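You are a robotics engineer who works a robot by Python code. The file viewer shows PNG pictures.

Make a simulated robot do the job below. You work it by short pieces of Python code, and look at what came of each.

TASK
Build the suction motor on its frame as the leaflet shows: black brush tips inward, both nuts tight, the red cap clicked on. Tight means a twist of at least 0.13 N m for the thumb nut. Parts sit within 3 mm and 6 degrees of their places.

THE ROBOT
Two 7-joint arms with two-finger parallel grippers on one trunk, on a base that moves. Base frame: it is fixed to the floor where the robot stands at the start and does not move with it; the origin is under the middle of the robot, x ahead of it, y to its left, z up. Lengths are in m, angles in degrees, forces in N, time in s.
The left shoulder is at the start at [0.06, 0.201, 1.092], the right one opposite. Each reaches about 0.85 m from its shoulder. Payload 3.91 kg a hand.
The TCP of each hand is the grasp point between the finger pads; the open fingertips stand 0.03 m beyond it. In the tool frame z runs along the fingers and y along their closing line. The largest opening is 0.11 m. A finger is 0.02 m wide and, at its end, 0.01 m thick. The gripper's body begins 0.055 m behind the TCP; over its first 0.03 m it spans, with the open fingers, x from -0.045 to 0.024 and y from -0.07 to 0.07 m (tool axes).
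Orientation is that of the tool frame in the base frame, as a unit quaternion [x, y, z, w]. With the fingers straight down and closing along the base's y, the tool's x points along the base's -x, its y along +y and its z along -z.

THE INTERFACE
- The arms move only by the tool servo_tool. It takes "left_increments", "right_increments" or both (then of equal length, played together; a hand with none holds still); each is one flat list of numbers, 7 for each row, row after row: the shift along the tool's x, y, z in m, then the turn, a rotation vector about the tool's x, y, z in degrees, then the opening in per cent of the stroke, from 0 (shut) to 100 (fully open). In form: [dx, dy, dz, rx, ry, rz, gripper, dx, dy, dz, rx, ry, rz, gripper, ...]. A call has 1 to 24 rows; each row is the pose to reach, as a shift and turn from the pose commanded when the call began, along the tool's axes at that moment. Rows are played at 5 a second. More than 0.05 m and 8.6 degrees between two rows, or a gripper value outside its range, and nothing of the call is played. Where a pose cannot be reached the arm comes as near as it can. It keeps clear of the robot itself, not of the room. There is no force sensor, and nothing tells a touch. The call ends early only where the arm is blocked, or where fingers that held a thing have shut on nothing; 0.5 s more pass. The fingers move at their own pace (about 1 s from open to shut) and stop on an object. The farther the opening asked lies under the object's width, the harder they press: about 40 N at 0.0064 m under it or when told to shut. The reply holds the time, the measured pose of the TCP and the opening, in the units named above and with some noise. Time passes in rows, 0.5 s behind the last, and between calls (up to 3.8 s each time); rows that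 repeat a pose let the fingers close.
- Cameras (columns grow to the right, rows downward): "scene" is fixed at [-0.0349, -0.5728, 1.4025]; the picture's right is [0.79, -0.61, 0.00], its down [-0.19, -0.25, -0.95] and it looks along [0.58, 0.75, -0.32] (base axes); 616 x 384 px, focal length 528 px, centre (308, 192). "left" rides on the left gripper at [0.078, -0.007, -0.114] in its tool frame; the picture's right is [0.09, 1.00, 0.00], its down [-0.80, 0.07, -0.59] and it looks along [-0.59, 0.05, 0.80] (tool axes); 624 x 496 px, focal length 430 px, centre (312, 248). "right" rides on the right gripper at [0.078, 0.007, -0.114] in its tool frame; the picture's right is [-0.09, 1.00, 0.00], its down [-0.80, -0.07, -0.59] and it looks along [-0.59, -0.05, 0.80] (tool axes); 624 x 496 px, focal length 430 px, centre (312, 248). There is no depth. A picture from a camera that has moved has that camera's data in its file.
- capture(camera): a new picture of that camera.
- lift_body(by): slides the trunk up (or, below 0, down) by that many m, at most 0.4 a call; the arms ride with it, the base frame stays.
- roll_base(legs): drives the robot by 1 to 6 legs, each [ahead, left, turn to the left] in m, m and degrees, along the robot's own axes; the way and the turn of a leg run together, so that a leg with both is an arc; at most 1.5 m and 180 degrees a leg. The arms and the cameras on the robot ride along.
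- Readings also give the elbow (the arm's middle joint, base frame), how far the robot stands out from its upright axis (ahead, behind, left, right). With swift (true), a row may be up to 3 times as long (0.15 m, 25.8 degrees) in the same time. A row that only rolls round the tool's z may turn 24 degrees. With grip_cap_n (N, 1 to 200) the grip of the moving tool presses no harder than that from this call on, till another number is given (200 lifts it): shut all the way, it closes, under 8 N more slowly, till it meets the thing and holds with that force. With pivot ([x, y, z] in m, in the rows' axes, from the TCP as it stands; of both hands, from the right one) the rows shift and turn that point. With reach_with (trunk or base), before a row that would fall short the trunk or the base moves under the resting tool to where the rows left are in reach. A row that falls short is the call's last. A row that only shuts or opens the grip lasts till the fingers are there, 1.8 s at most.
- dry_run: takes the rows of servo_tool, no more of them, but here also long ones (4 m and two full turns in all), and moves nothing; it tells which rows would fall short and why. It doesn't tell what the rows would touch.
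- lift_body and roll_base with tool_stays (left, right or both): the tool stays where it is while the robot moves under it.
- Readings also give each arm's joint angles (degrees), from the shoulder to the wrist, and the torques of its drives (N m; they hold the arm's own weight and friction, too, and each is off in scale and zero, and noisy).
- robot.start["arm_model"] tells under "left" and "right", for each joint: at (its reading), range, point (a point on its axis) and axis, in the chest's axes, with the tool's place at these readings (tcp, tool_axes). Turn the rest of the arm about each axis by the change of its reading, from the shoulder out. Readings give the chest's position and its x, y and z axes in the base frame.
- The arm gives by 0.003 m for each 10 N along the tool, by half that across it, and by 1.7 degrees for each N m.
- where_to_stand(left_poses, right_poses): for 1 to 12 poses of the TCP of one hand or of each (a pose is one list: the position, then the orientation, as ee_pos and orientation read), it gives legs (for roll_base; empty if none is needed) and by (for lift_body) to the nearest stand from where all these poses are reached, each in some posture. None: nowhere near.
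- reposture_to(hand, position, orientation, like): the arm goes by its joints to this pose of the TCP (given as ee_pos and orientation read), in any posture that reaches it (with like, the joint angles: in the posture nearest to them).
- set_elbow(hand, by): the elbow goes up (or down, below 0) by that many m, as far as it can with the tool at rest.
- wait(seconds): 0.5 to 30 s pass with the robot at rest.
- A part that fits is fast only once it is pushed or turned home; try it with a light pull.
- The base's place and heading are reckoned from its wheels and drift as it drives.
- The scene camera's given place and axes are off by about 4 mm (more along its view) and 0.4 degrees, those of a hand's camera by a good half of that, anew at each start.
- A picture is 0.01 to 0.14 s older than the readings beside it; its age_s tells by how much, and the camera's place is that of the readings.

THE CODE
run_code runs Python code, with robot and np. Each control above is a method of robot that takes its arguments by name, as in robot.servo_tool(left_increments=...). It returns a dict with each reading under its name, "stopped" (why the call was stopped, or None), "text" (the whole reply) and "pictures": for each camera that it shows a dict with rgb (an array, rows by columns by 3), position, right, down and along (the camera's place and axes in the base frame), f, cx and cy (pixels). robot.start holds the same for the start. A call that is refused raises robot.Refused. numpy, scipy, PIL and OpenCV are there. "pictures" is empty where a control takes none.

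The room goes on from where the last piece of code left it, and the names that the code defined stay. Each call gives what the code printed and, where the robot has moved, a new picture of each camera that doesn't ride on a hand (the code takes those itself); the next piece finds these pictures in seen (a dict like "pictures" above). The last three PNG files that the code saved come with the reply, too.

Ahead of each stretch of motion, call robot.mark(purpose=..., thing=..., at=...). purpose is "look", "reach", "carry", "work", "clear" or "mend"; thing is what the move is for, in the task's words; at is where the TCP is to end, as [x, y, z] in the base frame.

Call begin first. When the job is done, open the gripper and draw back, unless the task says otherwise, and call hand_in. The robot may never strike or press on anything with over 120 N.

Request:
begin()

```text
The code runs in /workdir/runs/start0.
time: 0.0
left_ee_pos: [0.2949, 0.4134, 1.1928]
left_orientation: [0.0, 1.0, 0.0, 0.0]
left_width: 0.1098
left_joint angles: [17.0, -9.9, -3.7, 94.9, -19.4, 87.8, -21.2]
left_joint torques: [-1.28, -4.58, 2.15, -5.81, 0.12, -0.04, 0.07]
left_elbow: [0.0011, 0.3013, 1.4099]
right_ee_pos: [0.3342, -0.2701, 1.2438]
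right_orientation: [0.0, 1.0, 0.0, 0.0]
right_width: 0.1096
right_joint angles: [-21.8, -5.5, -9.0, 91.3, -20.6, 98.3, 10.6]
right_joint torques: [-1.67, -3.53, 3.08, -5.74, 0.02, 0.03, -0.02]
right_elbow: [0.0291, -0.3268, 1.4041]
trunk travel left (down, up): [-0.536, 0.054]
robot x, y, heading: [-0.0032, -0.0031, 0.1]
stands out: [0.379, 0.287, 0.483, 0.396]
chest position: [0.0002, -0.0004, 1.0917]
chest axes: [[1.0, 0.0, -0.0007], [0.0, 1.0, -0.0002], [0.0007, 0.0002, 1.0]]
at 0 s; pictures: scene
```

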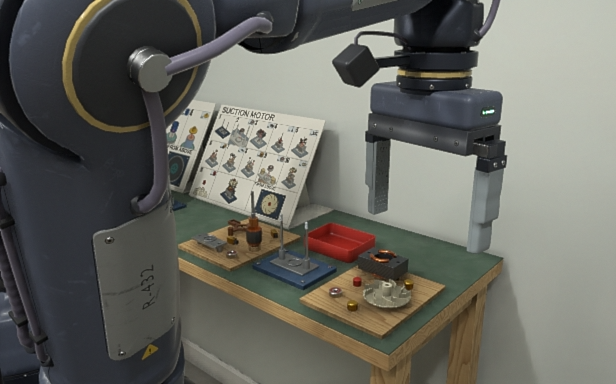

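```python
from PIL import Image
import json
print({k:v for k,v in robot.start.items() if k not in('pictures',)})
def save(p,name,scale=1):
    im=Image.fromarray(p['rgb'])
    if scale!=1: im=im.resize((int(im.width*scale),int(im.height*scale)),Image.LANCZOS)
    im.save(name)
for c in ['scene','left','right']:
    r=robot.capture(camera=c)
    p=r['pictures'][c]
    print({k:v for k,v in p.items() if k!='rgb'})
    save(p,c+'.png',2)
```

```text
{'stopped': None, 'text': 'time: 0.0\nleft_ee_pos: [0.2949, 0.4134, 1.1928]\nleft_orientation: [0.0, 1.0, 0.0, 0.0]\nleft_width: 0.1098\nleft_joint angles: [17.0, -9.9, -3.7, 94.9, -19.4, 87.8, -21.2]\nleft_joint torques: [-1.28, -4.58, 2.15, -5.81, 0.12, -0.04, 0.07]\nleft_elbow: [0.0011, 0.3013, 1.4099]\nright_ee_pos: [0.3342, -0.2701, 1.2438]\nright_orientation: [0.0, 1.0, 0.0, 0.0]\nright_width: 0.1096\nright_joint angles: [-21.8, -5.5, -9.0, 91.3, -20.6, 98.3, 10.6]\nright_joint torques: [-1.67, -3.53, 3.08, -5.74, 0.02, 0.03, -0.02]\nright_elbow: [0.0291, -0.3268, 1.4041]\ntrunk travel left (down, up): [-0.536, 0.054]\nrobot x, y, heading: [-0.0032, -0.0031, 0.1]\nstands out: [0.379, 0.287, 0.483, 0.396]\nchest position: [0.0002, -0.0004, 1.0917]\nchest axes: [[1.0, 0.0, -0.0007], [0.0, 1.0, -0.0002], [0.0007, 0.0002, 1.0]]', 'time': 0.0, 'left_ee_pos': [0.2949, 0.4134, 1.1928], 'left_orientation': [0.0, 1.0, 0.0, 0.0], 'left_width': 0.1098, 'left_joint angles': [17.0, -9.9, -3.7, 94.9, -19.4, 87.8, -21.2], 'left_joint torques': [-1.28, -4.58, 2.15, -5.81, 0.12, -0.04, 0.07], 'left_elbow': [0.0011, 0.3013, 1.4099], 'right_ee_pos': [0.3342, -0.2701, 1.2438], 'right_orientation': [0.0, 1.0, 0.0, 0.0], 'right_width': 0.1096, 'right_joint angles': [-21.8, -5.5, -9.0, 91.3, -20.6, 98.3, 10.6], 'right_joint torques': [-1.67, -3.53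, 3.08, -5.74, 0.02, 0.03, -0.02], 'right_elbow': [0.0291, -0.3268, 1.4041], 'trunk travel left (down, up)': [-0.536, 0.054], 'robot x, y, heading': [-0.0032, -0.0031, 0.1], 'stands out': [0.379, 0.287, 0.483, 0.396], 'chest position': [0.0002, -0.0004, 1.0917], 'chest axes': [[1.0, 0.0, -0.0007], [0.0, 1.0, -0.0002], [0.0007, 0.0002, 1.0]], 'arm_model': {'left': {'at': [17.03, -9.94, -3.7, 94.88, -19.36, 87.8, -21.2], 'range': [[-129.0, 129.0], [-84.0, 118.0], [-147.0, 147.0], [2.0, 152.0], [-164.0, 164.0], [-115.0, 115.0], [-172.0, 172.0]], 'point': [[0.0593, 0.1461, -0.1509], [0.0592, 0.2012, 0.0003], [0.0424, 0.2306, 0.0959], [0.0032, 0.2993, 0.3189], [0.0962, 0.3354, 0.3151], [0.2939, 0.412, 0.3071], [0.2939, 0.412, 0.2371]], 'axis': [[-0.0007, 0.3427, 0.9394], [-0.2926, 0.8982, -0.3279], [0.1658, -0.2901, -0.9425], [-0.3528, 0.875, -0.3314], [-0.9317, -0.3614, 0.0376], [-0.3617, 0.9323, -0.0001], [-0.0007, -0.0002, 1.0]], 'slides': [False, False, False, False, False, False, False], 'tcp': [0.294, 0.4121, 0.1021], 'tool_axes': [[-1.0, 0.0, -0.0007], [0.0, 1.0, 0.0002], [0.0007, 0.0002, -1.0]]}, 'right': {'at': [-21.76, -5.5, -8.96, 91.29, -20.6, 98.26, 10.61], 'range': [[-129.0, 129.0], [-84.0, 118.0], [-147.0, 147.0], [2.0, 152.0], [-164.0, 164.0], [-115.0, 115.0], [-172.0, 172.0]], 'point': [[0.0593, -0.1464, -0.1509], [0.0592, -0.2016, 0.0002], [0.0501, -0.2396, 0.0938], [0.0289, -0.3283, 0.3121], [0.126, -0.3101, 0.3265], [0.3323, -0.2714, 0.3571], [0.3324, -0.2714, 0.2871]], 'axis': [[0.0007, 0.3431, -0.9393], [-0.3709, 0.8724, 0.3184], [-0.0897, -0.3749, 0.9227], [-0.2223, 0.9106, 0.3483], [0.9726, 0.1823, 0.1443], [-0.1842, 0.9829, 0.0002], [0.0006, 0.0003, -1.0]], 'slides': [False, False, False, False, False, False, False], 'tcp': [0.3325, -0.2714, 0.1521],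 'tool_axes': [[-1.0, -0.0001, -0.0006], [-0.0001, 1.0, 0.0003], [0.0006, 0.0003, -1.0]]}}}
{'position': array([-0.0349, -0.5728,  1.4025]), 'right': array([ 0.7895, -0.6138,  0.    ]), 'down': array([-0.1934, -0.2488, -0.949 ]), 'along': array([ 0.5825,  0.7492, -0.3152]), 'f': 527.5, 'cx': 308.0, 'cy': 192.0, 'age_s': 0.105}
{'position': array([0.2186, 0.4069, 1.306 ]), 'right': array([-8.840e-02,  9.961e-01,  6.000e-04]), 'down': array([0.8024, 0.0709, 0.5926]), 'along': array([ 0.5902,  0.0529, -0.8055]), 'f': 429.6, 'cx': 312.0, 'cy': 248.0, 'age_s': 0.126}
{'position': array([ 0.257 , -0.2616,  1.3571]), 'right': array([8.790e-02, 9.961e-01, 3.000e-04]), 'down': array([ 0.8014, -0.0709,  0.5939]), 'along': array([ 0.5917, -0.052 , -0.8045]), 'f': 429.6, 'cx': 312.0, 'cy': 248.0, 'age_s': 0.117}
at 0 s; pictures: scene.png, left.png, right.png
```

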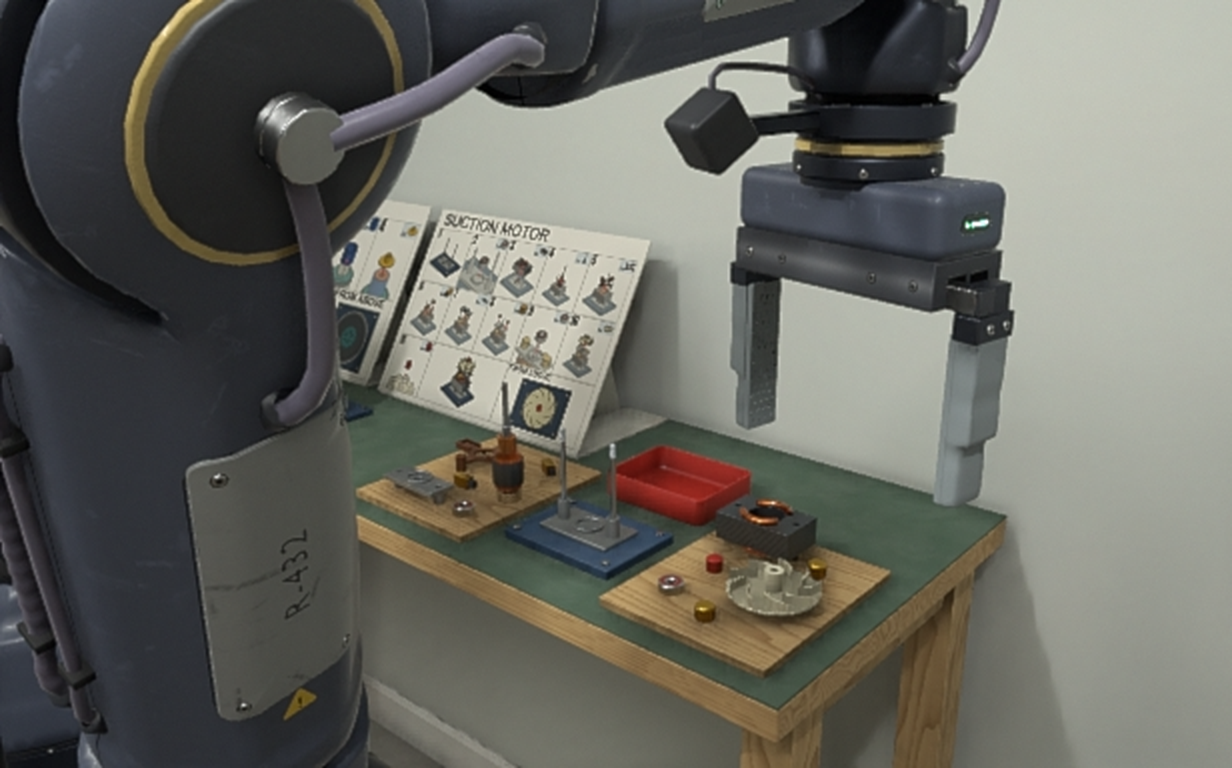

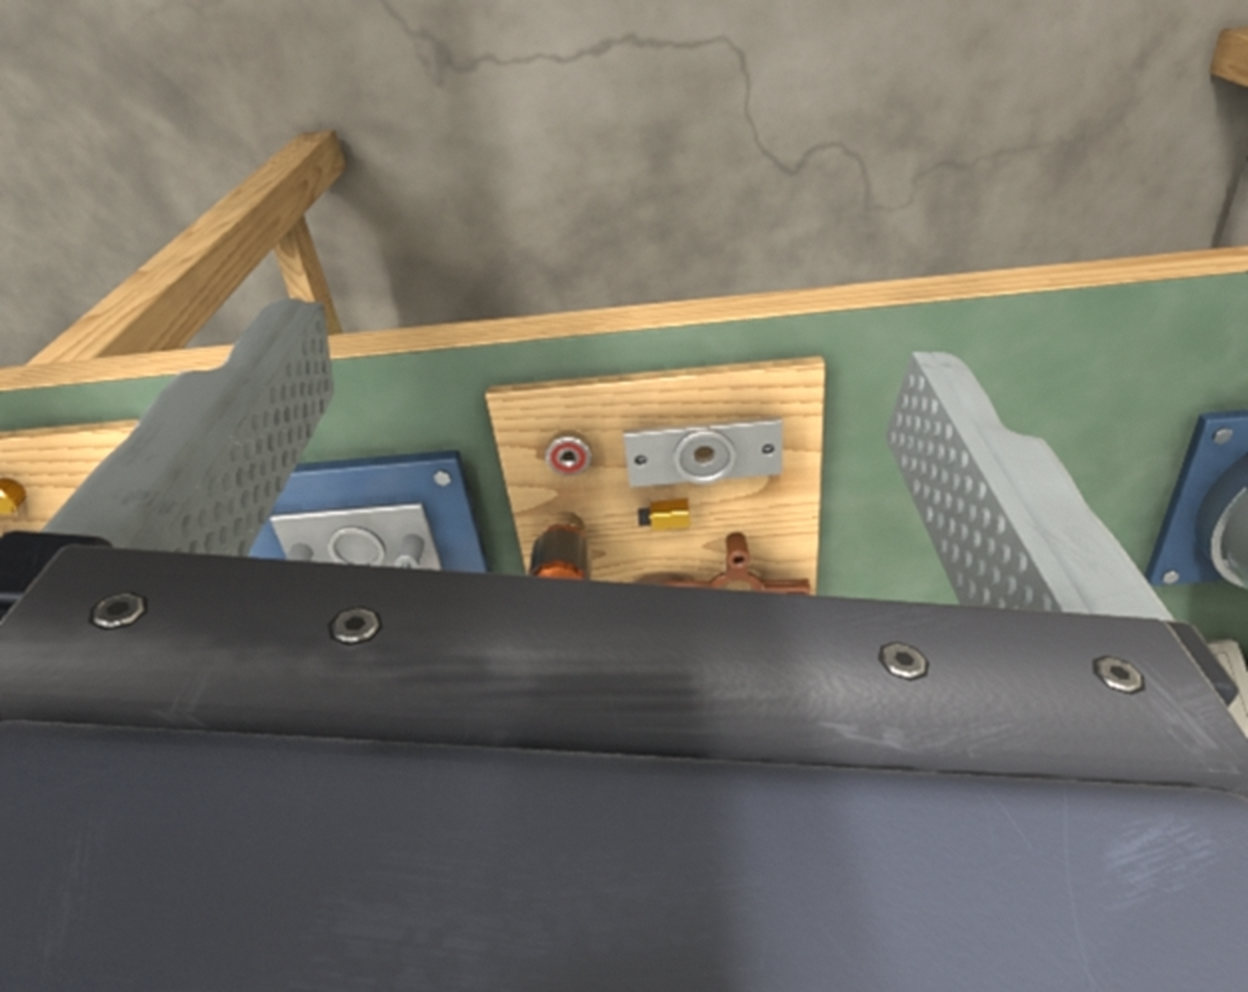

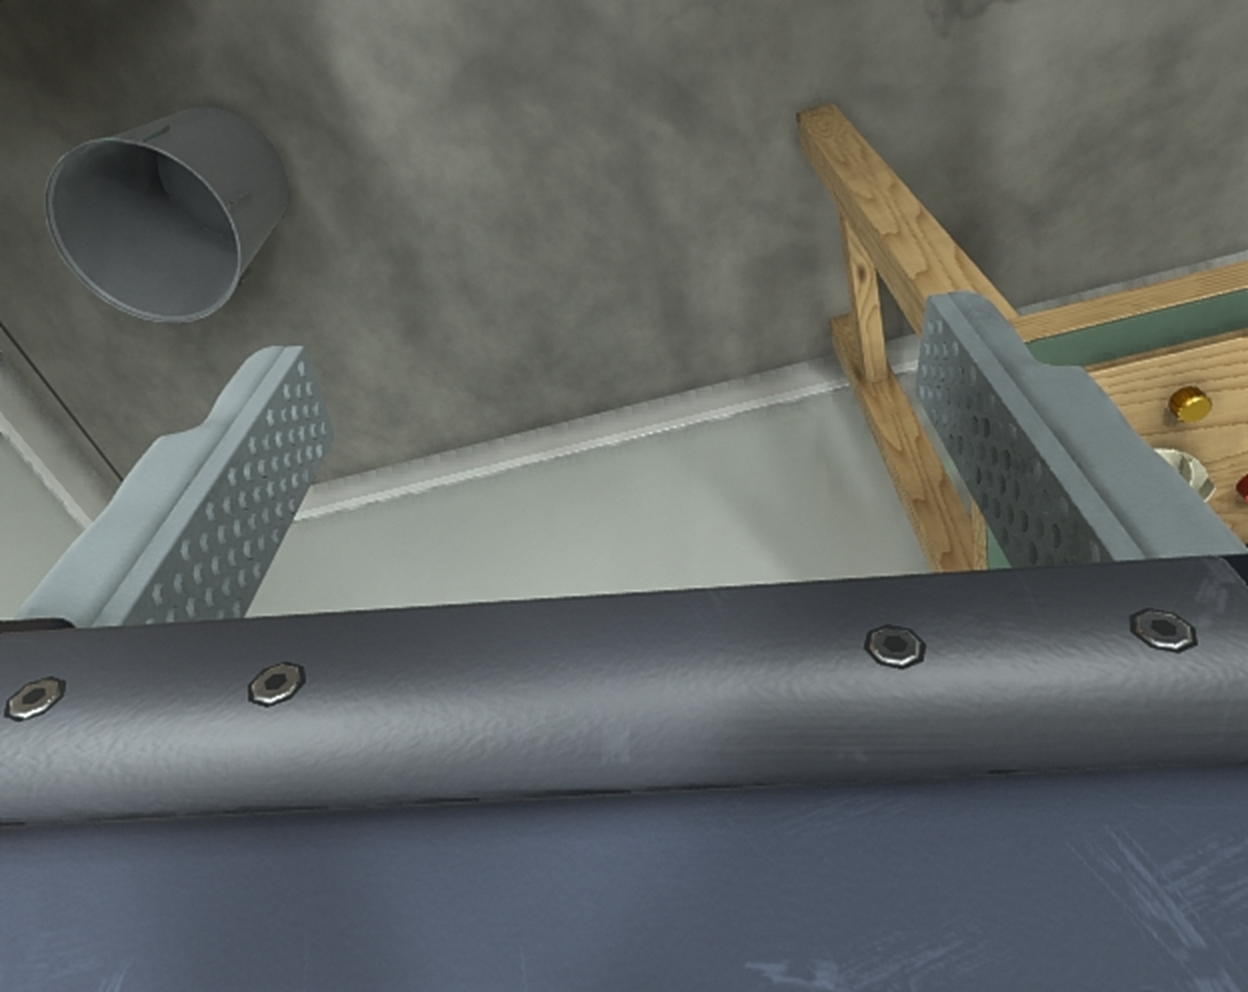

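```python
from scipy.spatial.transform import Rotation as Rot
import cv2
def cap(c,n=1):
    ps=[robot.capture(camera=c)['pictures'][c] for i in range(n)]
    p=dict(ps[-1]); p['rgb']=np.mean([q['rgb'].astype(float) for q in ps],0).round().astype(np.uint8)
    for k in('position','right','down','along'): p[k]=np.mean([np.array(q[k]) for q in ps],0)
    return p
def ray(p,u,v):
    d=np.array(p['along'])+np.array(p['right'])*(u-p['cx'])/p['f']+np.array(p['down'])*(v-p['cy'])/p['f']
    return np.array(p['position']),d/np.linalg.norm(d)
def atz(p,u,v,z):
    o,d=ray(p,u,v); return o+d*(z-o[2])/d[2]
def tri(*obs):
    A=np.zeros((3,3));b=np.zeros(3);rs=[]
    for p,u,v in obs:
        o,d=ray(p,u,v);M=np.eye(3)-np.outer(d,d);A+=M;b+=M@o;rs.append((o,M))
    x=np.linalg.solve(A,b)
    return x.round(4),[round(float(np.linalg.norm(M@(x-o))),4) for o,M in rs]
def proj(p,X):
    d=np.array(X)-np.array(p['position']);z=d@np.array(p['along'])
    return np.array([p['cx']+p['f']*(d@np.array(p['right']))/z,p['cy']+p['f']*(d@np.array(p['down']))/z])
def crop(p,box,s,name,rot=False):
    im=Image.fromarray(p['rgb']).crop(box); im=im.resize((int(im.width*s),int(im.height*s)),Image.BICUBIC)
    if rot: im=im.rotate(180)
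    im.save(name)
S0=cap('scene',8);L0=cap('left',4);R0=cap('right',4)
crop(S0,(160,90,340,240),7,'a.png')
crop(S0,(170,180,460,350),5,'b.png')
print(tri((S0,462/2,508/2),(L0,568/2,455/2)))
print(tri((S0,465/2,538/2),(L0,487/2,392/2)))
print(tri((S0,357/2,491/2),(L0,824/2,360/2)))
print(tri((S0,705/2,607/2),(R0,1192/2,402/2)))
```

```text
(array([0.498 , 0.3991, 0.8898]), [0.0009, 0.0009])
(array([0.4702, 0.3501, 0.878 ]), [0.0037, 0.0037])
(array([0.4308, 0.5363, 0.8801]), [0.0023, 0.0023])
(array([0.5556, 0.059 , 0.8995]), [0.0039, 0.0039])
at 0 s; pictures: a.png, b.png
```

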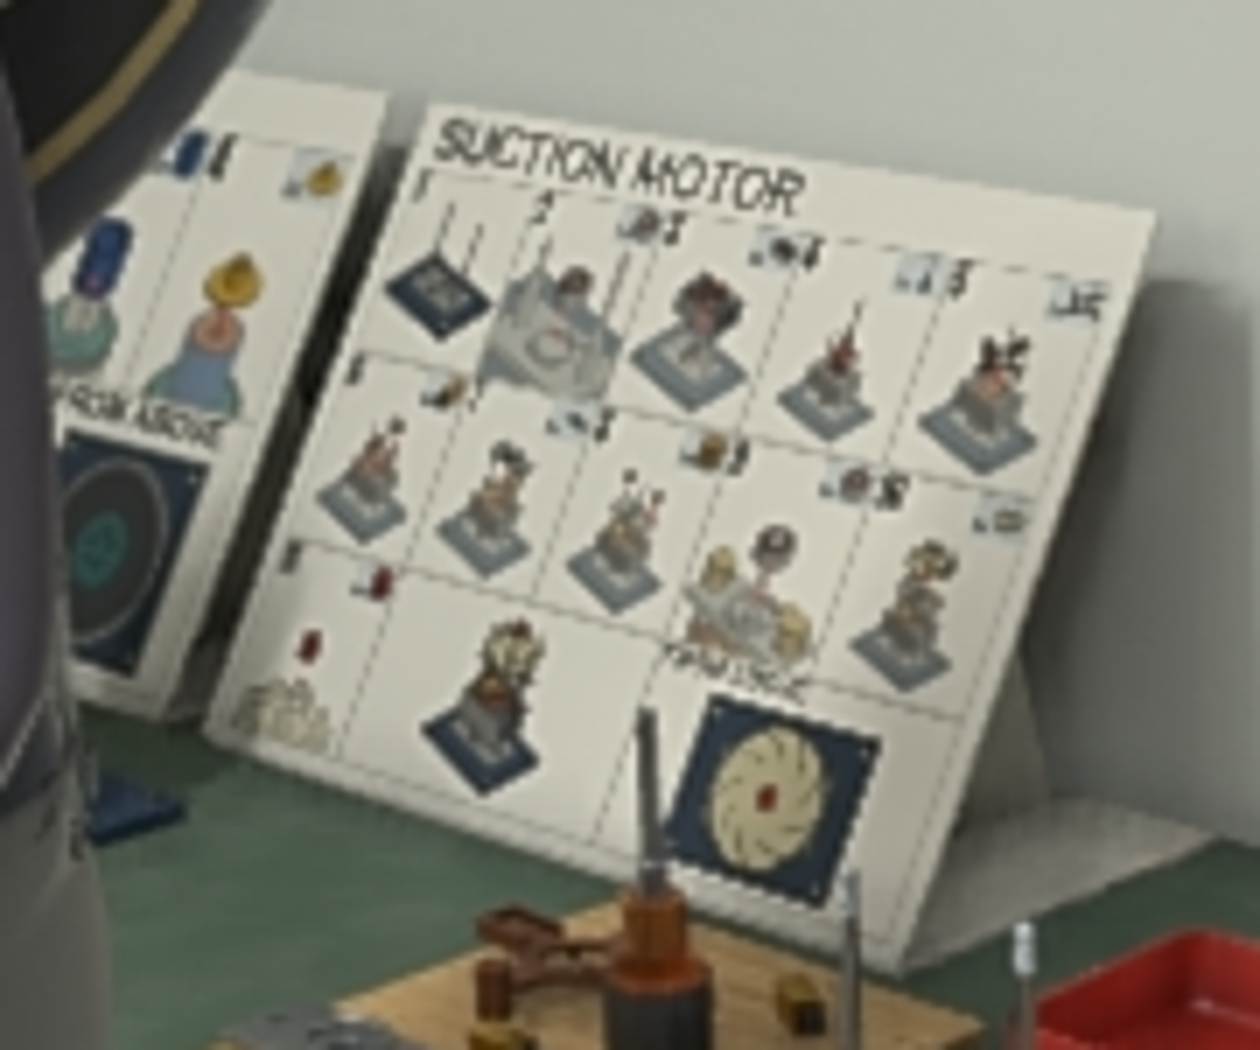

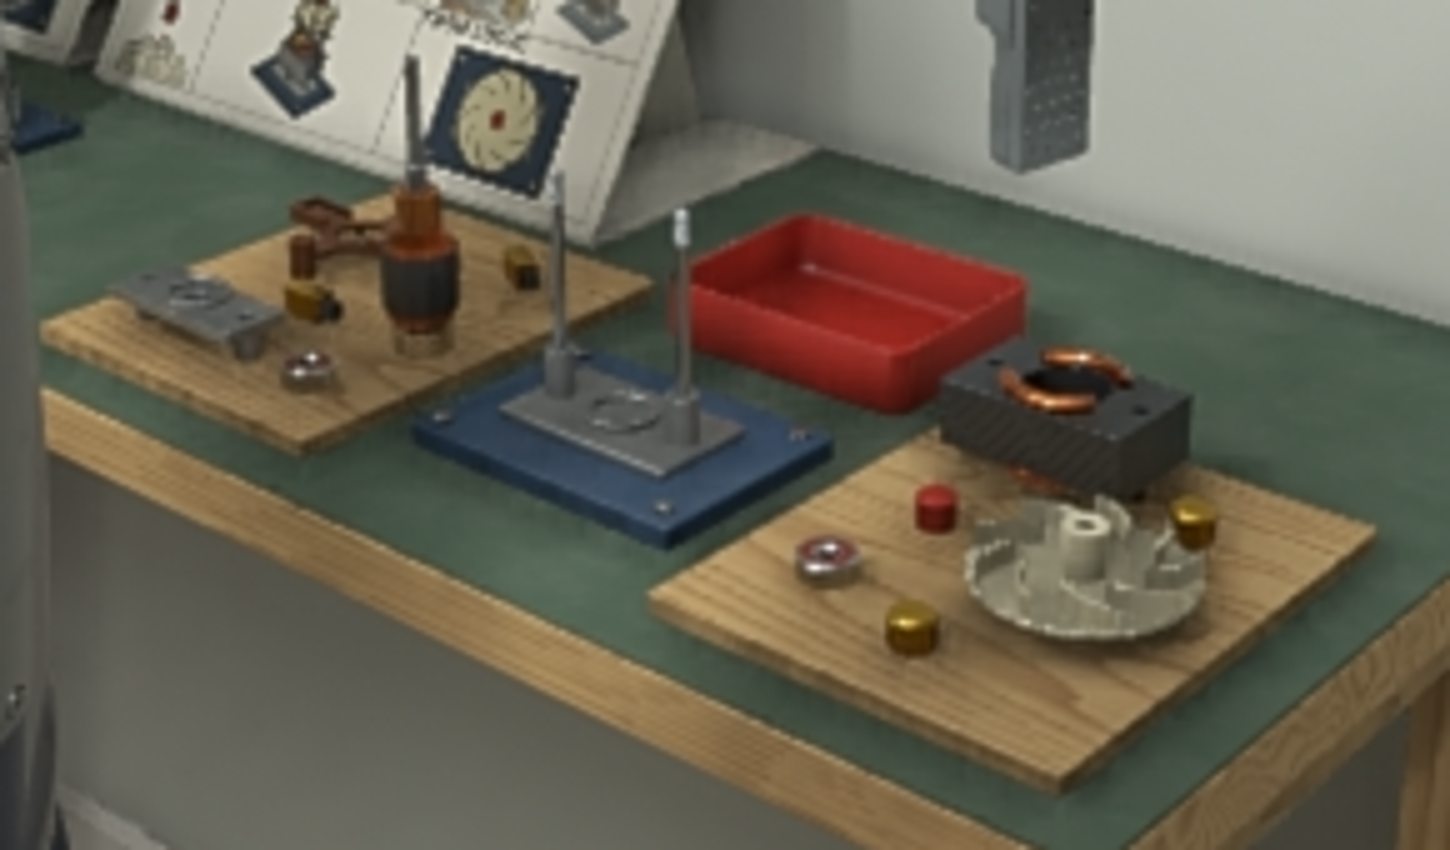

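```python
def sb(x,y): return (170+x/5,180+y/5)
def sa(x,y): return (160+x/7,90+y/7)
for n,(uv,z) in dict(frameFL=(sb(413,420),0.88),frameFR=(sb(665,528),0.88),frameBR=(sb(832,440),0.88),seat=(sb(625,408),0.89),
  lbFL=(sb(42,325),.88),lbFR=(sb(298,443),.88),lbBR=(sb(652,280),.88),rbFL=(sb(650,598),.88),rbFR=(sb(1058,778),.88),rbBR=(sb(1376,527),.88),
  leafL=(sa(205,738),.87),leafR=(sa(900,975),.87),tabFR=((390,355),.87),tabBR=((503,257),.87),tabF=((178,256),.87),
  bear2=(sb(828,555),.89),nut1=(sb(912,620),.895),nut2=(sb(1192,513),.895),cap=(sb(936,497),.895),fan=(sb(1085,580),.89),stator=(sb(1065,378),.93),rotor=(sb(422,345),.88),tray=(sb(890,410),.87)).items():
    print(n,atz(S0,*uv,z).round(3))
print(atz(L0,0,370/2,.87),atz(L0,624,248/2,.87))
```

```text
frameFL [0.521 0.343 0.88 ]
frameFR [0.549 0.195 0.88 ]
frameBR [0.655 0.214 0.88 ]
seat [0.591 0.278 0.89 ]
lbFL [0.435 0.541 0.88 ]
lbFR [0.469 0.355 0.88 ]
lbBR [0.7   0.404 0.88 ]
rbFL [0.511 0.154 0.88 ]
rbFR [ 0.548 -0.03   0.88 ]
rbBR [0.78  0.017 0.88 ]
leafL [0.634 0.895 0.87 ]
leafR [0.717 0.478 0.87 ]
tabFR [ 0.53  -0.068  0.87 ]
tabBR [1.013 0.033 0.87 ]
tabF [0.416 0.504 0.87 ]
bear2 [0.575 0.124 0.89 ]
nut1 [0.562 0.06  0.895]
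nut2 [0.708 0.053 0.895]
cap [0.636 0.126 0.895]
fan [0.641 0.048 0.89 ]
stator [0.704 0.122 0.93 ]
rotor [0.567 0.409 0.88 ]
tray [0.71  0.236 0.87 ]
[0.48070156 0.07438559 0.87      ] [0.35009675 0.74451978 0.87      ]
at 0 s; pictures: none, as the robot has not moved
```

```python
rs=[robot.capture(camera='left') for i in range(6)]
print(rs[0]['text'])
for r in rs: print(r.get('left_ee_pos'),r.get('left_orientation'),r.get('left_joint torques'),r['pictures']['left']['position'],r['pictures']['left']['along'])
def Rdown(yaw=0,pitch=0):
    # fingers down, camera toward -x when yaw=0 ; pitch>0 tips the fingers forward
    return Rot.from_euler('z',yaw,degrees=True)*Rot.from_euler('y',-pitch,degrees=True)*Rot.from_quat([0,1,0,0])
def P(p,R): return list(map(float,p))+list(map(float,R.as_quat()))
R=Rdown(11.3)
print(robot.where_to_stand(left_poses=[P([.59,.278,.9],R),P([.59,.278,1.15],R),P([.64,.43,.9],R),P([.49,.47,.9],R)],right_poses=[P([.59,.278,.9],R),P([.59,.278,1.15],R),P([.71,.05,.9],R),P([.56,.06,.9],R)])['text'])
```

```text
taken
None None None [0.2186 0.4069 1.306 ] [ 0.5902  0.0529 -0.8055]
None None None [0.2186 0.4069 1.306 ] [ 0.5902  0.0529 -0.8055]
None None None [0.2186 0.4069 1.306 ] [ 0.5902  0.0529 -0.8055]
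None None None [0.2186 0.4069 1.306 ] [ 0.5902  0.0529 -0.8055]
None None None [0.2186 0.4069 1.306 ] [ 0.5902  0.0529 -0.8055]
None None None [0.2186 0.4069 1.306 ] [ 0.5902  0.0529 -0.8055]
legs: [[0.225, 0.15, 0.0]]
by: 0.0
at 0 s; pictures: scene
```

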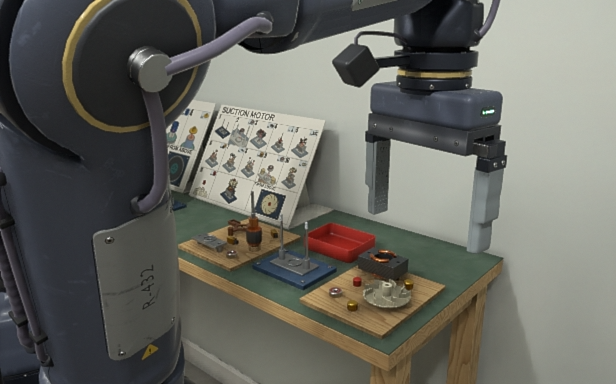

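```python
from scipy.optimize import least_squares
AM=robot.start['arm_model']
def fk(h,q):
    m=AM[h]; R=np.eye(3);t=np.zeros(3); el=None
    for i in range(7):
        a=np.array(m['axis'][i]);a/=np.linalg.norm(a);p=np.array(m['point'][i])
        Ri=Rot.from_rotvec(a*np.radians(q[i]-m['at'][i])).as_matrix()
        if i==3: el=R@p+t
        t=R@(p-Ri@p)+t;R=R@Ri
    return R@np.array(m['tcp'])+t,R@np.array(m['tool_axes']).T,el
def ik(h,p,R,q0,chest):
    cp,cR=chest; pl=cR.T@(np.array(p)-cp); Rl=cR.T@R.as_matrix()
    rg=np.array(AM[h]['range']);q0=np.clip(np.array(q0,float),rg[:,0]+1e-3,rg[:,1]-1e-3)
    def f(q):
        a,b,_=fk(h,q)
        return np.r_[(a-pl)*100,Rot.from_matrix(b.T@Rl).as_rotvec()*20,(q-q0)*0.0005]
    s=least_squares(f,q0,bounds=(rg[:,0],rg[:,1]))
    return s.x,np.linalg.norm(s.fun[:6]),cR@fk(h,s.x)[2]+cp
TH=11.3
U=np.array([np.cos(np.radians(TH)),np.sin(np.radians(TH)),0]);W=np.array([-U[1],U[0],0]);Z=np.array([0,0,1.])
F=np.array([.59,.278,0])
for d in(.44,.40,.37):
  for hz in (1.09,1.0):
    chest=(F-d*U+hz*Z,Rot.from_euler('z',TH,degrees=True).as_matrix())
    print('d',d,hz)
    for h,pts in dict(left=[[.59,.278,.9],[.59,.278,1.2],[.66,.43,.9],[.49,.47,.9]],right=[[.59,.278,.9],[.59,.278,1.2],[.71,.05,.9],[.56,.06,.9]]).items():
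        for p in pts:
            q,e,el=ik(h,p,Rdown(TH),AM[h]['at'],chest); print('  ',h,p,q.round(0),round(e,3),el.round(2))
```

```text
d 0.44 1.09
   left [0.59, 0.278, 0.9] [-33.  52.  -8.  97. -18.  42.  41.] 0.0 [0.41 0.38 1.34]
   left [0.59, 0.278, 1.2] [-34.  32.   6.  70. -18.  92.  41.] 0.0 [0.32 0.43 1.4 ]
   left [0.66, 0.43, 0.9] [-11.  51.  -5.  84. -21.  50.  22.] 0.0 [0.43 0.47 1.31]
   left [0.49, 0.47, 0.9] [ -9.  31. -11. 121. -29.  31.  24.] 0.0 [0.33 0.51 1.37]
   right [0.59, 0.278, 0.9] [-33.  52.  -8.  97. -17.  42.  41.] 0.0 [0.46 0.11 1.34]
   right [0.59, 0.278, 1.2] [-40.  32.  -3.  70. -14.  91.  38.] 0.0 [0.39 0.04 1.4 ]
   right [0.71, 0.05, 0.9] [ -1.  43.  -9.  91. -20.  46.   9.] 0.0 [ 0.5  -0.03  1.32]
   right [0.56, 0.06, 0.9] [-12.  30. -15. 123. -26.  30.  23.] 0.0 [ 0.43 -0.03  1.38]
d 0.44 1.0
   left [0.59, 0.278, 0.9] [-31.  42.  -1.  94. -20.  56.  43.] 0.0 [0.37 0.42 1.28]
   left [0.59, 0.278, 1.2] [-39.  35.   3.  49. -18. 109.  38.] 0.0 [0.33 0.41 1.3 ]
   left [0.66, 0.43, 0.9] [-13.  43.  -2.  81. -21.  62.  22.] 0.0 [0.39 0.48 1.25]
   left [0.49, 0.47, 0.9] [ -4.  18.   1. 118. -27.  50.  24.] 0.0 [0.26 0.52 1.31]
   right [0.59, 0.278, 0.9] [-35.  42.  -6.  94. -16.  56.  41.] 0.0 [0.43 0.08 1.28]
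   right [0.59, 0.278, 1.2] [-42.  35.  -4.  49. -14. 109.  36.] 0.0 [0.39 0.06 1.31]
   right [0.71, 0.05, 0.9] [ -5.  34.  -9.  88. -18.  58.   7.] 0.0 [ 0.46 -0.03  1.27]
   right [0.56, 0.06, 0.9] [-16.  16. -12. 120. -23.  48.  20.] 0.0 [ 0.36 -0.06  1.31]
d 0.4 1.09
   left [0.59, 0.278, 0.9] [-37.  49.  -9. 105. -17.  38.  44.] 0.0 [0.43 0.38 1.35]
   left [0.59, 0.278, 1.2] [-35.  26.   9.  78. -18.  90.  46.] 0.0 [0.33 0.45 1.4 ]
   left [0.66, 0.43, 0.9] [-13.  47.  -7.  94. -22.  45.  25.] 0.0 [0.45 0.48 1.33]
   left [0.49, 0.47, 0.9] [-11.  28. -13. 129. -32.  27.  28.] 0.0 [0.35 0.51 1.38]
   right [0.59, 0.278, 0.9] [-37.  49. -10. 105. -17.  38.  44.] 0.0 [0.48 0.12 1.35]
   right [0.59, 0.278, 1.2] [-42.  26.  -2.  78. -14.  89.  43.] 0.0 [0.41 0.03 1.41]
   right [0.71, 0.05, 0.9] [ -2.  39. -10. 100. -21.  41.  11.] 0.0 [ 0.52 -0.03  1.34]
   right [0.56, 0.06, 0.9] [-15.  27. -18. 131. -29.  25.  26.] 0.0 [ 0.45 -0.02  1.39]
d 0.4 1.0
   left [0.59, 0.278, 0.9] [-34.  38.  -0. 102. -21.  53.  48.] 0.0 [0.39 0.43 1.29]
   left [0.59, 0.278, 1.2] [-40.  29.   7.  59. -18. 107.  43.] 0.0 [0.34 0.44 1.31]
   left [0.66, 0.43, 0.9] [-14.  37.  -2.  91. -22.  58.  25.] 0.0 [0.4  0.49 1.27]
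   left [0.49, 0.47, 0.9] [ -3.  12.   4. 125. -28.  48.  26.] 0.0 [0.26 0.53 1.31]
   right [0.59, 0.278, 0.9] [-38.  38.  -6. 102. -17.  53.  44.] 0.0 [0.45 0.07 1.29]
   right [0.59, 0.278, 1.2] [-45.  29.  -2.  59. -14. 106.  41.] 0.0 [0.41 0.04 1.32]
   right [0.71, 0.05, 0.9] [ -7.  29. -10.  97. -19.  55.   9.] 0.0 [ 0.47 -0.04  1.28]
   right [0.56, 0.06, 0.9] [-17.  11. -12. 128. -25.  47.  23.] 0.0 [ 0.37 -0.07  1.32]
d 0.37 1.09
   left [0.59, 0.278, 0.9] [-41.  47. -11. 111. -16.  35.  46.] 0.0 [0.44 0.38 1.36]
   left [0.59, 0.278, 1.2] [-35.  23.  12.  83. -18.  89.  49.] 0.0 [0.34 0.47 1.41]
   left [0.66, 0.43, 0.9] [-15.  44.  -8. 101. -22.  41.  27.] 0.0 [0.46 0.49 1.34]
   left [0.49, 0.47, 0.9] [-13.  25. -16. 135. -34.  24.  31.] 0.0 [0.37 0.51 1.39]
   right [0.59, 0.278, 0.9] [-40.  47. -10. 111. -16.  35.  47.] 0.0 [0.5  0.13 1.36]
   right [0.59, 0.278, 1.2] [-44.  23.  -0.  83. -14.  88.  46.] 0.0 [0.42 0.02 1.41]
   right [0.71, 0.05, 0.9] [ -3.  36. -11. 107. -22.  38.  12.] 0.0 [ 0.53 -0.03  1.35]
   right [0.56, 0.06, 0.9] [-18.  25. -20. 137. -32.  22.  29.] 0.0 [ 0.47 -0.02  1.39]
d 0.37 1.0
   left [0.59, 0.278, 0.9] [-36.  35.   0. 108. -21.  52.  51.] 0.0 [0.4  0.43 1.3 ]
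   left [0.59, 0.278, 1.2] [-40.  25.  10.  65. -18. 106.  47.] 0.0 [0.35 0.45 1.32]
   left [0.66, 0.43, 0.9] [-14.  34.  -1.  98. -23.  56.  28.] 0.0 [0.41 0.5  1.28]
   left [0.49, 0.47, 0.9] [ -1.   8.   6. 131. -29.  48.  28.] 0.0 [0.27 0.54 1.32]
   right [0.59, 0.278, 0.9] [-40.  35.  -6. 107. -17.  51.  48.] 0.0 [0.47 0.07 1.3 ]
   right [0.59, 0.278, 1.2] [-47.  25.  -1.  65. -14. 105.  44.] 0.0 [0.42 0.03 1.32]
   right [0.71, 0.05, 0.9] [ -8.  25. -11. 104. -19.  52.  10.] 0.0 [ 0.48 -0.04  1.3 ]
   right [0.56, 0.06, 0.9] [-19.   6. -12. 133. -26.  46.  26.] 0.0 [ 0.38 -0.08  1.32]
at 0 s; pictures: none, as the robot has not moved
```

```python
robot.mark(purpose='reach',thing='suction motor frame',at=[0.37,0.655,1.19])
r=robot.roll_base(legs=[[0.18,0.178,11.2]])
print(r['text']);last=r
L1=cap('left',3);R1=cap('right',3)
def show(p,name,s=2,rot=True):
    crop(p,(0,0,624,340),s,name,rot)
show(L1,'a.png',rot=False);show(R1,'b.png',rot=False)
```

```text
time: 2.2
left_ee_pos: [0.3695, 0.6558, 1.1939]
left_orientation: [-0.096, 0.995, 0.0, 0.0]
left_width: 0.1098
left_joint angles: [17.0, -9.8, -3.7, 94.8, -19.4, 87.8, -21.2]
left_joint torques: [-1.23, -4.46, 2.24, -5.89, 0.13, -0.02, 0.1]
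left_elbow: [0.106, 0.4889, 1.4125]
right_ee_pos: [0.5381, -0.0083, 1.2441]
right_orientation: [-0.097, 0.995, -0.001, -0.001]
right_width: 0.1096
right_joint angles: [-21.7, -5.4, -9.0, 91.3, -20.6, 98.3, 10.6]
right_joint torques: [-1.69, -3.58, 3.08, -5.86, 0.01, 0.07, -0.02]
right_elbow: [0.2541, -0.1227, 1.4062]
trunk travel left (down, up): [-0.536, 0.054]
robot x, y, heading: [0.1582, 0.1922, 11.1]
stands out: [0.38, 0.287, 0.483, 0.395]
chest position: [0.1596, 0.1937, 1.0927]
chest axes: [[0.9813, 0.1925, -0.001], [-0.1925, 0.9813, -0.0004], [0.0009, 0.0006, 1.0]]
at 2 s; pictures: scene, a.png, b.png
```

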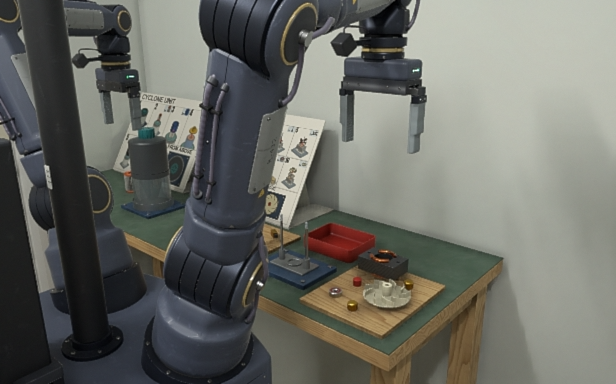

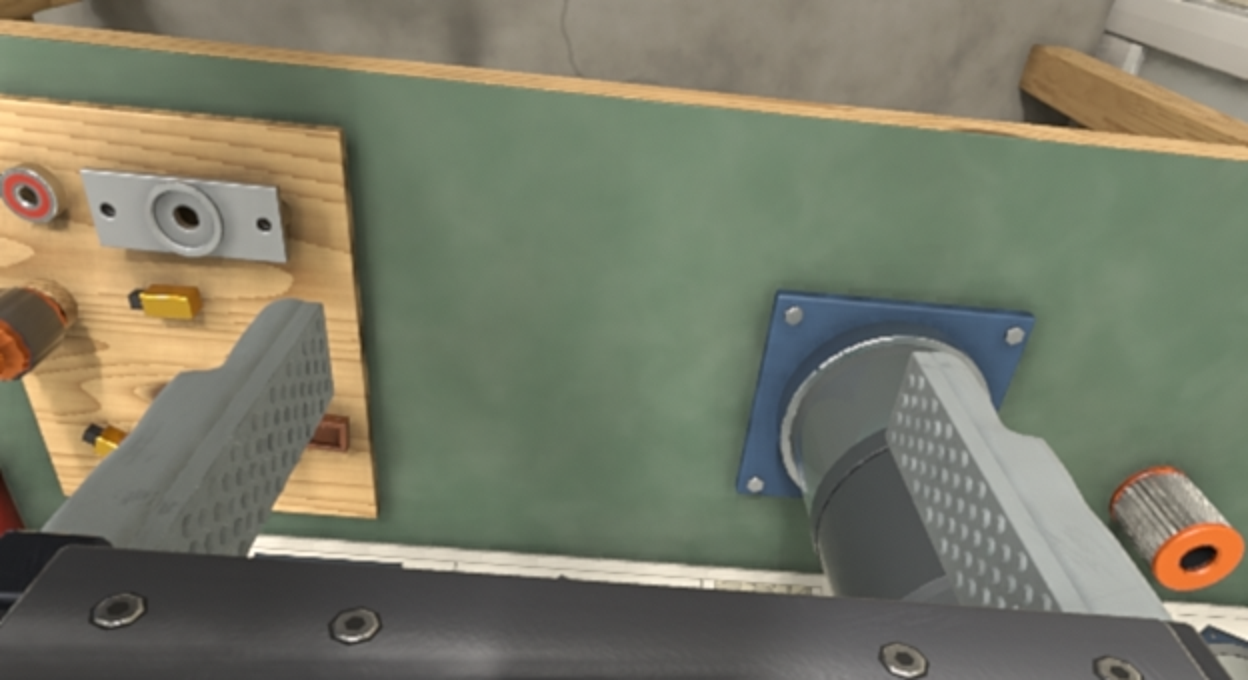

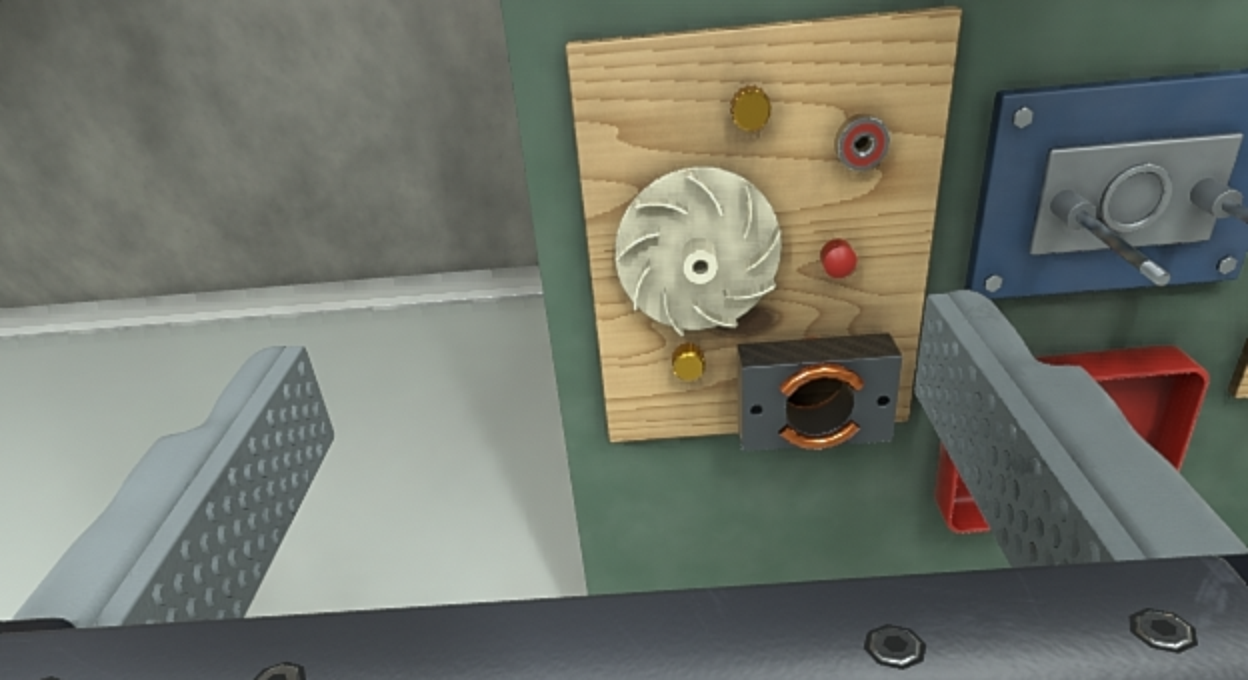

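```python
TH=11.1
RT=Rot.from_euler('z',TH,degrees=True);U=RT.apply([1,0,0]);W=RT.apply([0,1,0])
def B(a,b=None,z=None):
    if b is None: a,b,z=a
    return F+a*U+b*W+z*Z
def T(p): return RT.inv().apply(np.array(p)-F)
def RD(yaw=0,pitch=0,roll=0):
    return RT*Rot.from_euler('z',yaw,degrees=True)*Rot.from_euler('x',roll,degrees=True)*Rot.from_euler('y',-pitch,degrees=True)*Rot.from_quat([0,1,0,0])
np.set_printoptions(precision=4,suppress=True,linewidth=150)
def meas(r,h): return np.array(r[h+'_ee_pos']),Rot.from_quat(r[h+'_orientation'])
cmd={h:[*meas(last,h),100.] for h in('left','right')}
def path(h,wps,v=0.04,w=7.0,blend=0.03,nmin=2):
    # wps: list of (table pos, R or None, grip or None); smooth, rounded path
    ps=[cmd[h][0]];Rs=[cmd[h][1]];gs=[cmd[h][2]]
    for p,R,g in wps:
        ps.append(B(p) if p is not None else ps[-1]);Rs.append(R if R is not None else Rs[-1]);gs.append(g if g is not None else gs[-1])
    vs=np.broadcast_to(v,(len(wps),))
    L=[max(np.linalg.norm(ps[i+1]-ps[i])/vs[i],np.degrees((Rs[i].inv()*Rs[i+1]).magnitude())/w,1e-3) for i in range(len(wps))]
    c=np.r_[0,np.cumsum(L)];tot=c[-1]
    def lin(s): return np.array([np.interp(s,c,[p[k] for p in ps]) for k in range(3)])
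    def at(s):
        i=min(np.searchsorted(c,s,side='right')-1,len(L)-1);t=(s-c[i])/L[i]
        p=lin(s)
        for j in range(1,len(L)):
            b0=min(blend/max(np.linalg.norm(ps[j]-ps[j-1]),1e-6),.5)*L[j-1];b1=min(blend/max(np.linalg.norm(ps[j+1]-ps[j]),1e-6),.5)*L[j]
            if c[j]-b0<s<c[j]+b1:
                u=(s-c[j]+b0)/(b0+b1);p=(1-u)**2*lin(c[j]-b0)+2*u*(1-u)*ps[j]+u*u*lin(c[j]+b1)
        return p,Rs[i]*Rot.from_rotvec((Rs[i].inv()*Rs[i+1]).as_rotvec()*t),gs[i]+(gs[i+1]-gs[i])*t
    n=max(nmin,int(np.ceil(tot+1.0)));wt=np.ones(n)
    if n>2: wt[0]=wt[-1]=.5
    ss=np.cumsum(wt)/wt.sum()*tot
    return [at(min(s,tot)) for s in ss]
def rows(h,poses):
    p0,R0,_=cmd[h];o=[]
    for p,R,g in poses: o+=list(R0.inv().apply(p-p0))+list((R0.inv()*R).as_rotvec(degrees=True))+[float(np.clip(g,0,100))]
    return [float(x) for x in o]
LOG=[]
def rep(r,h):
    p,R=meas(r,h)
    print(h,'t',r['time'],'at',T(p),'err mm',(RT.inv().apply(p-cmd[h][0])*1000).round(1),'rot',RT.inv().apply((R*cmd[h][1].inv()).as_rotvec(degrees=True)).round(2),'w',r[h+'_width'],'stop',r['stopped'])
    print('   q',r[h+'_joint angles'],'tau',r[h+'_joint torques'],'chest',r['chest position'][2])
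def play(pl,dry=False,quiet=False,**kw):
    global last
    n=max(len(x) for x in pl.values())
    pl={h:x+[x[-1]]*(n-len(x)) for h,x in pl.items()}
    for i in range(0,n,24):
        a={h+'_increments':rows(h,x[i:i+24]) for h,x in pl.items()}
        if dry: print(robot.dry_run(**a)['text']);continue
        r=robot.servo_tool(**a,**kw);last=r
        for h,x in pl.items():
            cmd[h]=list(x[i:i+24][-1]);LOG.append((h,list(cmd[h]),{k:v for k,v in r.items() if k!='pictures'}))
            if not quiet or r['stopped']: rep(r,h)
        if r['stopped']:
            print(r['text']);raise RuntimeError('stopped')
    return None if dry else r
def go(h,wps,v=0.04,w=7.0,blend=0.03,nmin=2,**kw): return play({h:path(h,wps,v,w,blend,nmin)},**kw)
def G(wd): return wd/0.11*100
def grip(h,g,**kw): return play({h:[(cmd[h][0],cmd[h][1],g)]},**kw)
def atb(p,u,v,b):
    o,d=ray(p,u,v);o=T(o);d=RT.inv().apply(d);return o+d*(b-o[1])/d[1]
for bot,top in(((205,738),(430,105)),((900,975),(1158,212))):
    x=T(atz(S0,*sa(*bot),.87));print(x,atb(S0,*sa(*top),x[1]))
print(T(atz(L1,255/2,536/2,.87)),T(atz(L1,780/2,292/2,.88)),T(atz(L1,1032/2,318/2,.88)))
S1=seen['scene'];print(atb(S1,147,128,.59))
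print(T(cmd['left'][0]),T(cmd['right'][0]))
```

```text
[0.1617 0.5968 0.87  ] [0.3099 0.5968 1.136 ]
[0.163  0.1716 0.87  ] [0.3124 0.1716 1.139 ]
[0.1554 0.1965 0.87  ] [-0.0462  0.5032  0.88  ] [-0.0438  0.6406  0.88  ]
[0.0314 0.59   1.1054]
[-0.1436  0.4132  1.1939] [-0.106  -0.271   1.2441]
at 2 s; pictures: none, as the robot has not moved
```

```python
CAM={}
for h,pp in(('left',L0),('right',R0)):
    p,R=meas(robot.start,h)
    CAM[h]={'position':R.inv().apply(pp['position']-p),**{k:R.inv().apply(pp[k]) for k in('right','down','along')}}
print(CAM)
def vcam(h,p,R):
    c=CAM[h];return dict(position=B(p)+R.apply(c['position']),**{k:R.apply(c[k]) for k in('right','down','along')},f=429.6,cx=312,cy=248)
def leaf(i,j): # column edge 0..5, row edge 0..3
    t=.1+.29*j;return B(.31-.15*t,.605-.081*i,1.138-.268*t)
for p,pit in(([.115,.39,1.17],35),([.12,.40,1.16],37)):
    vc=vcam('left',p,RD(0,pit))
    for j in range(4): print([tuple(proj(vc,leaf(i,j)).round().astype(int).tolist()) for i in range(6)])
    go('left',[(p,RD(0,pit),None)],dry=True)
```

```text
{'left': {'position': array([ 0.0763, -0.0065, -0.1132]), 'right': array([ 0.0884,  0.9961, -0.0006]), 'down': array([-0.8024,  0.0709, -0.5926]), 'along': array([-0.5902,  0.0529,  0.8055])}, 'right': {'position': array([ 0.0772,  0.0085, -0.1133]), 'right': array([-0.0879,  0.9961, -0.0003]), 'down': array([-0.8014, -0.0709, -0.5939]), 'along': array([-0.5917, -0.052 ,  0.8045])}}
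[(572, 262), (471, 255), (367, 248), (261, 240), (152, 232), (40, 224)]
[(594, 146), (489, 137), (380, 128), (268, 118), (154, 108), (36, 98)]
[(619, 18), (508, 6), (394, -5), (276, -18), (155, -30), (31, -43)]
[(647, -125), (530, -139), (409, -154), (285, -169), (157, -185), (25, -201)]
every row is in reach
[(566, 264), (462, 257), (356, 249), (247, 241), (135, 233), (19, 225)]
[(591, 145), (482, 135), (369, 125), (253, 115), (133, 105), (11, 94)]
[(620, 10), (504, -3), (384, -15), (260, -28), (132, -41), (0, -55)]
[(653, -145), (529, -160), (401, -176), (268, -193), (131, -210), (-11, -228)]
every row is in reach
at 2 s; pictures: scene
```

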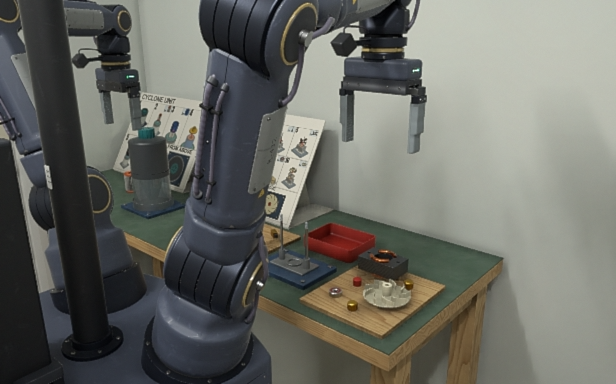

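```python
p=[.115,.395,1.17]
robot.mark(purpose='look',thing='leaflet',at=B(p).tolist())
go('left',[(p,RD(0,35.5),None)])
L2=cap('left',6)
crop(L2,(0,0,624,300),2.5,'a.png',True)
crop(L2,(312,0,624,270),4.5,'b.png',True)
crop(L2,(0,0,312,270),4.5,'c.png',True)
pp,R=meas(last,'left');print(R.inv().apply(L2['position']-pp),R.inv().apply(L2['along']))
```

```text
left t 4.7 at [0.1141 0.3946 1.1704] err mm [-0.9 -0.4  0.4] rot [-0.01  0.42 -0.03] w 0.1098 stop None
   q [14.0, 12.8, -0.9, 83.1, -9.5, 45.2, -17.0] tau [-3.92, -10.53, 2.51, -6.14, 0.23, -0.67, 0.11] chest 1.0927
[ 0.0771 -0.007  -0.1148] [-0.5919  0.05    0.8044]
at 5 s; pictures: scene, a.png, b.png, c.png
```

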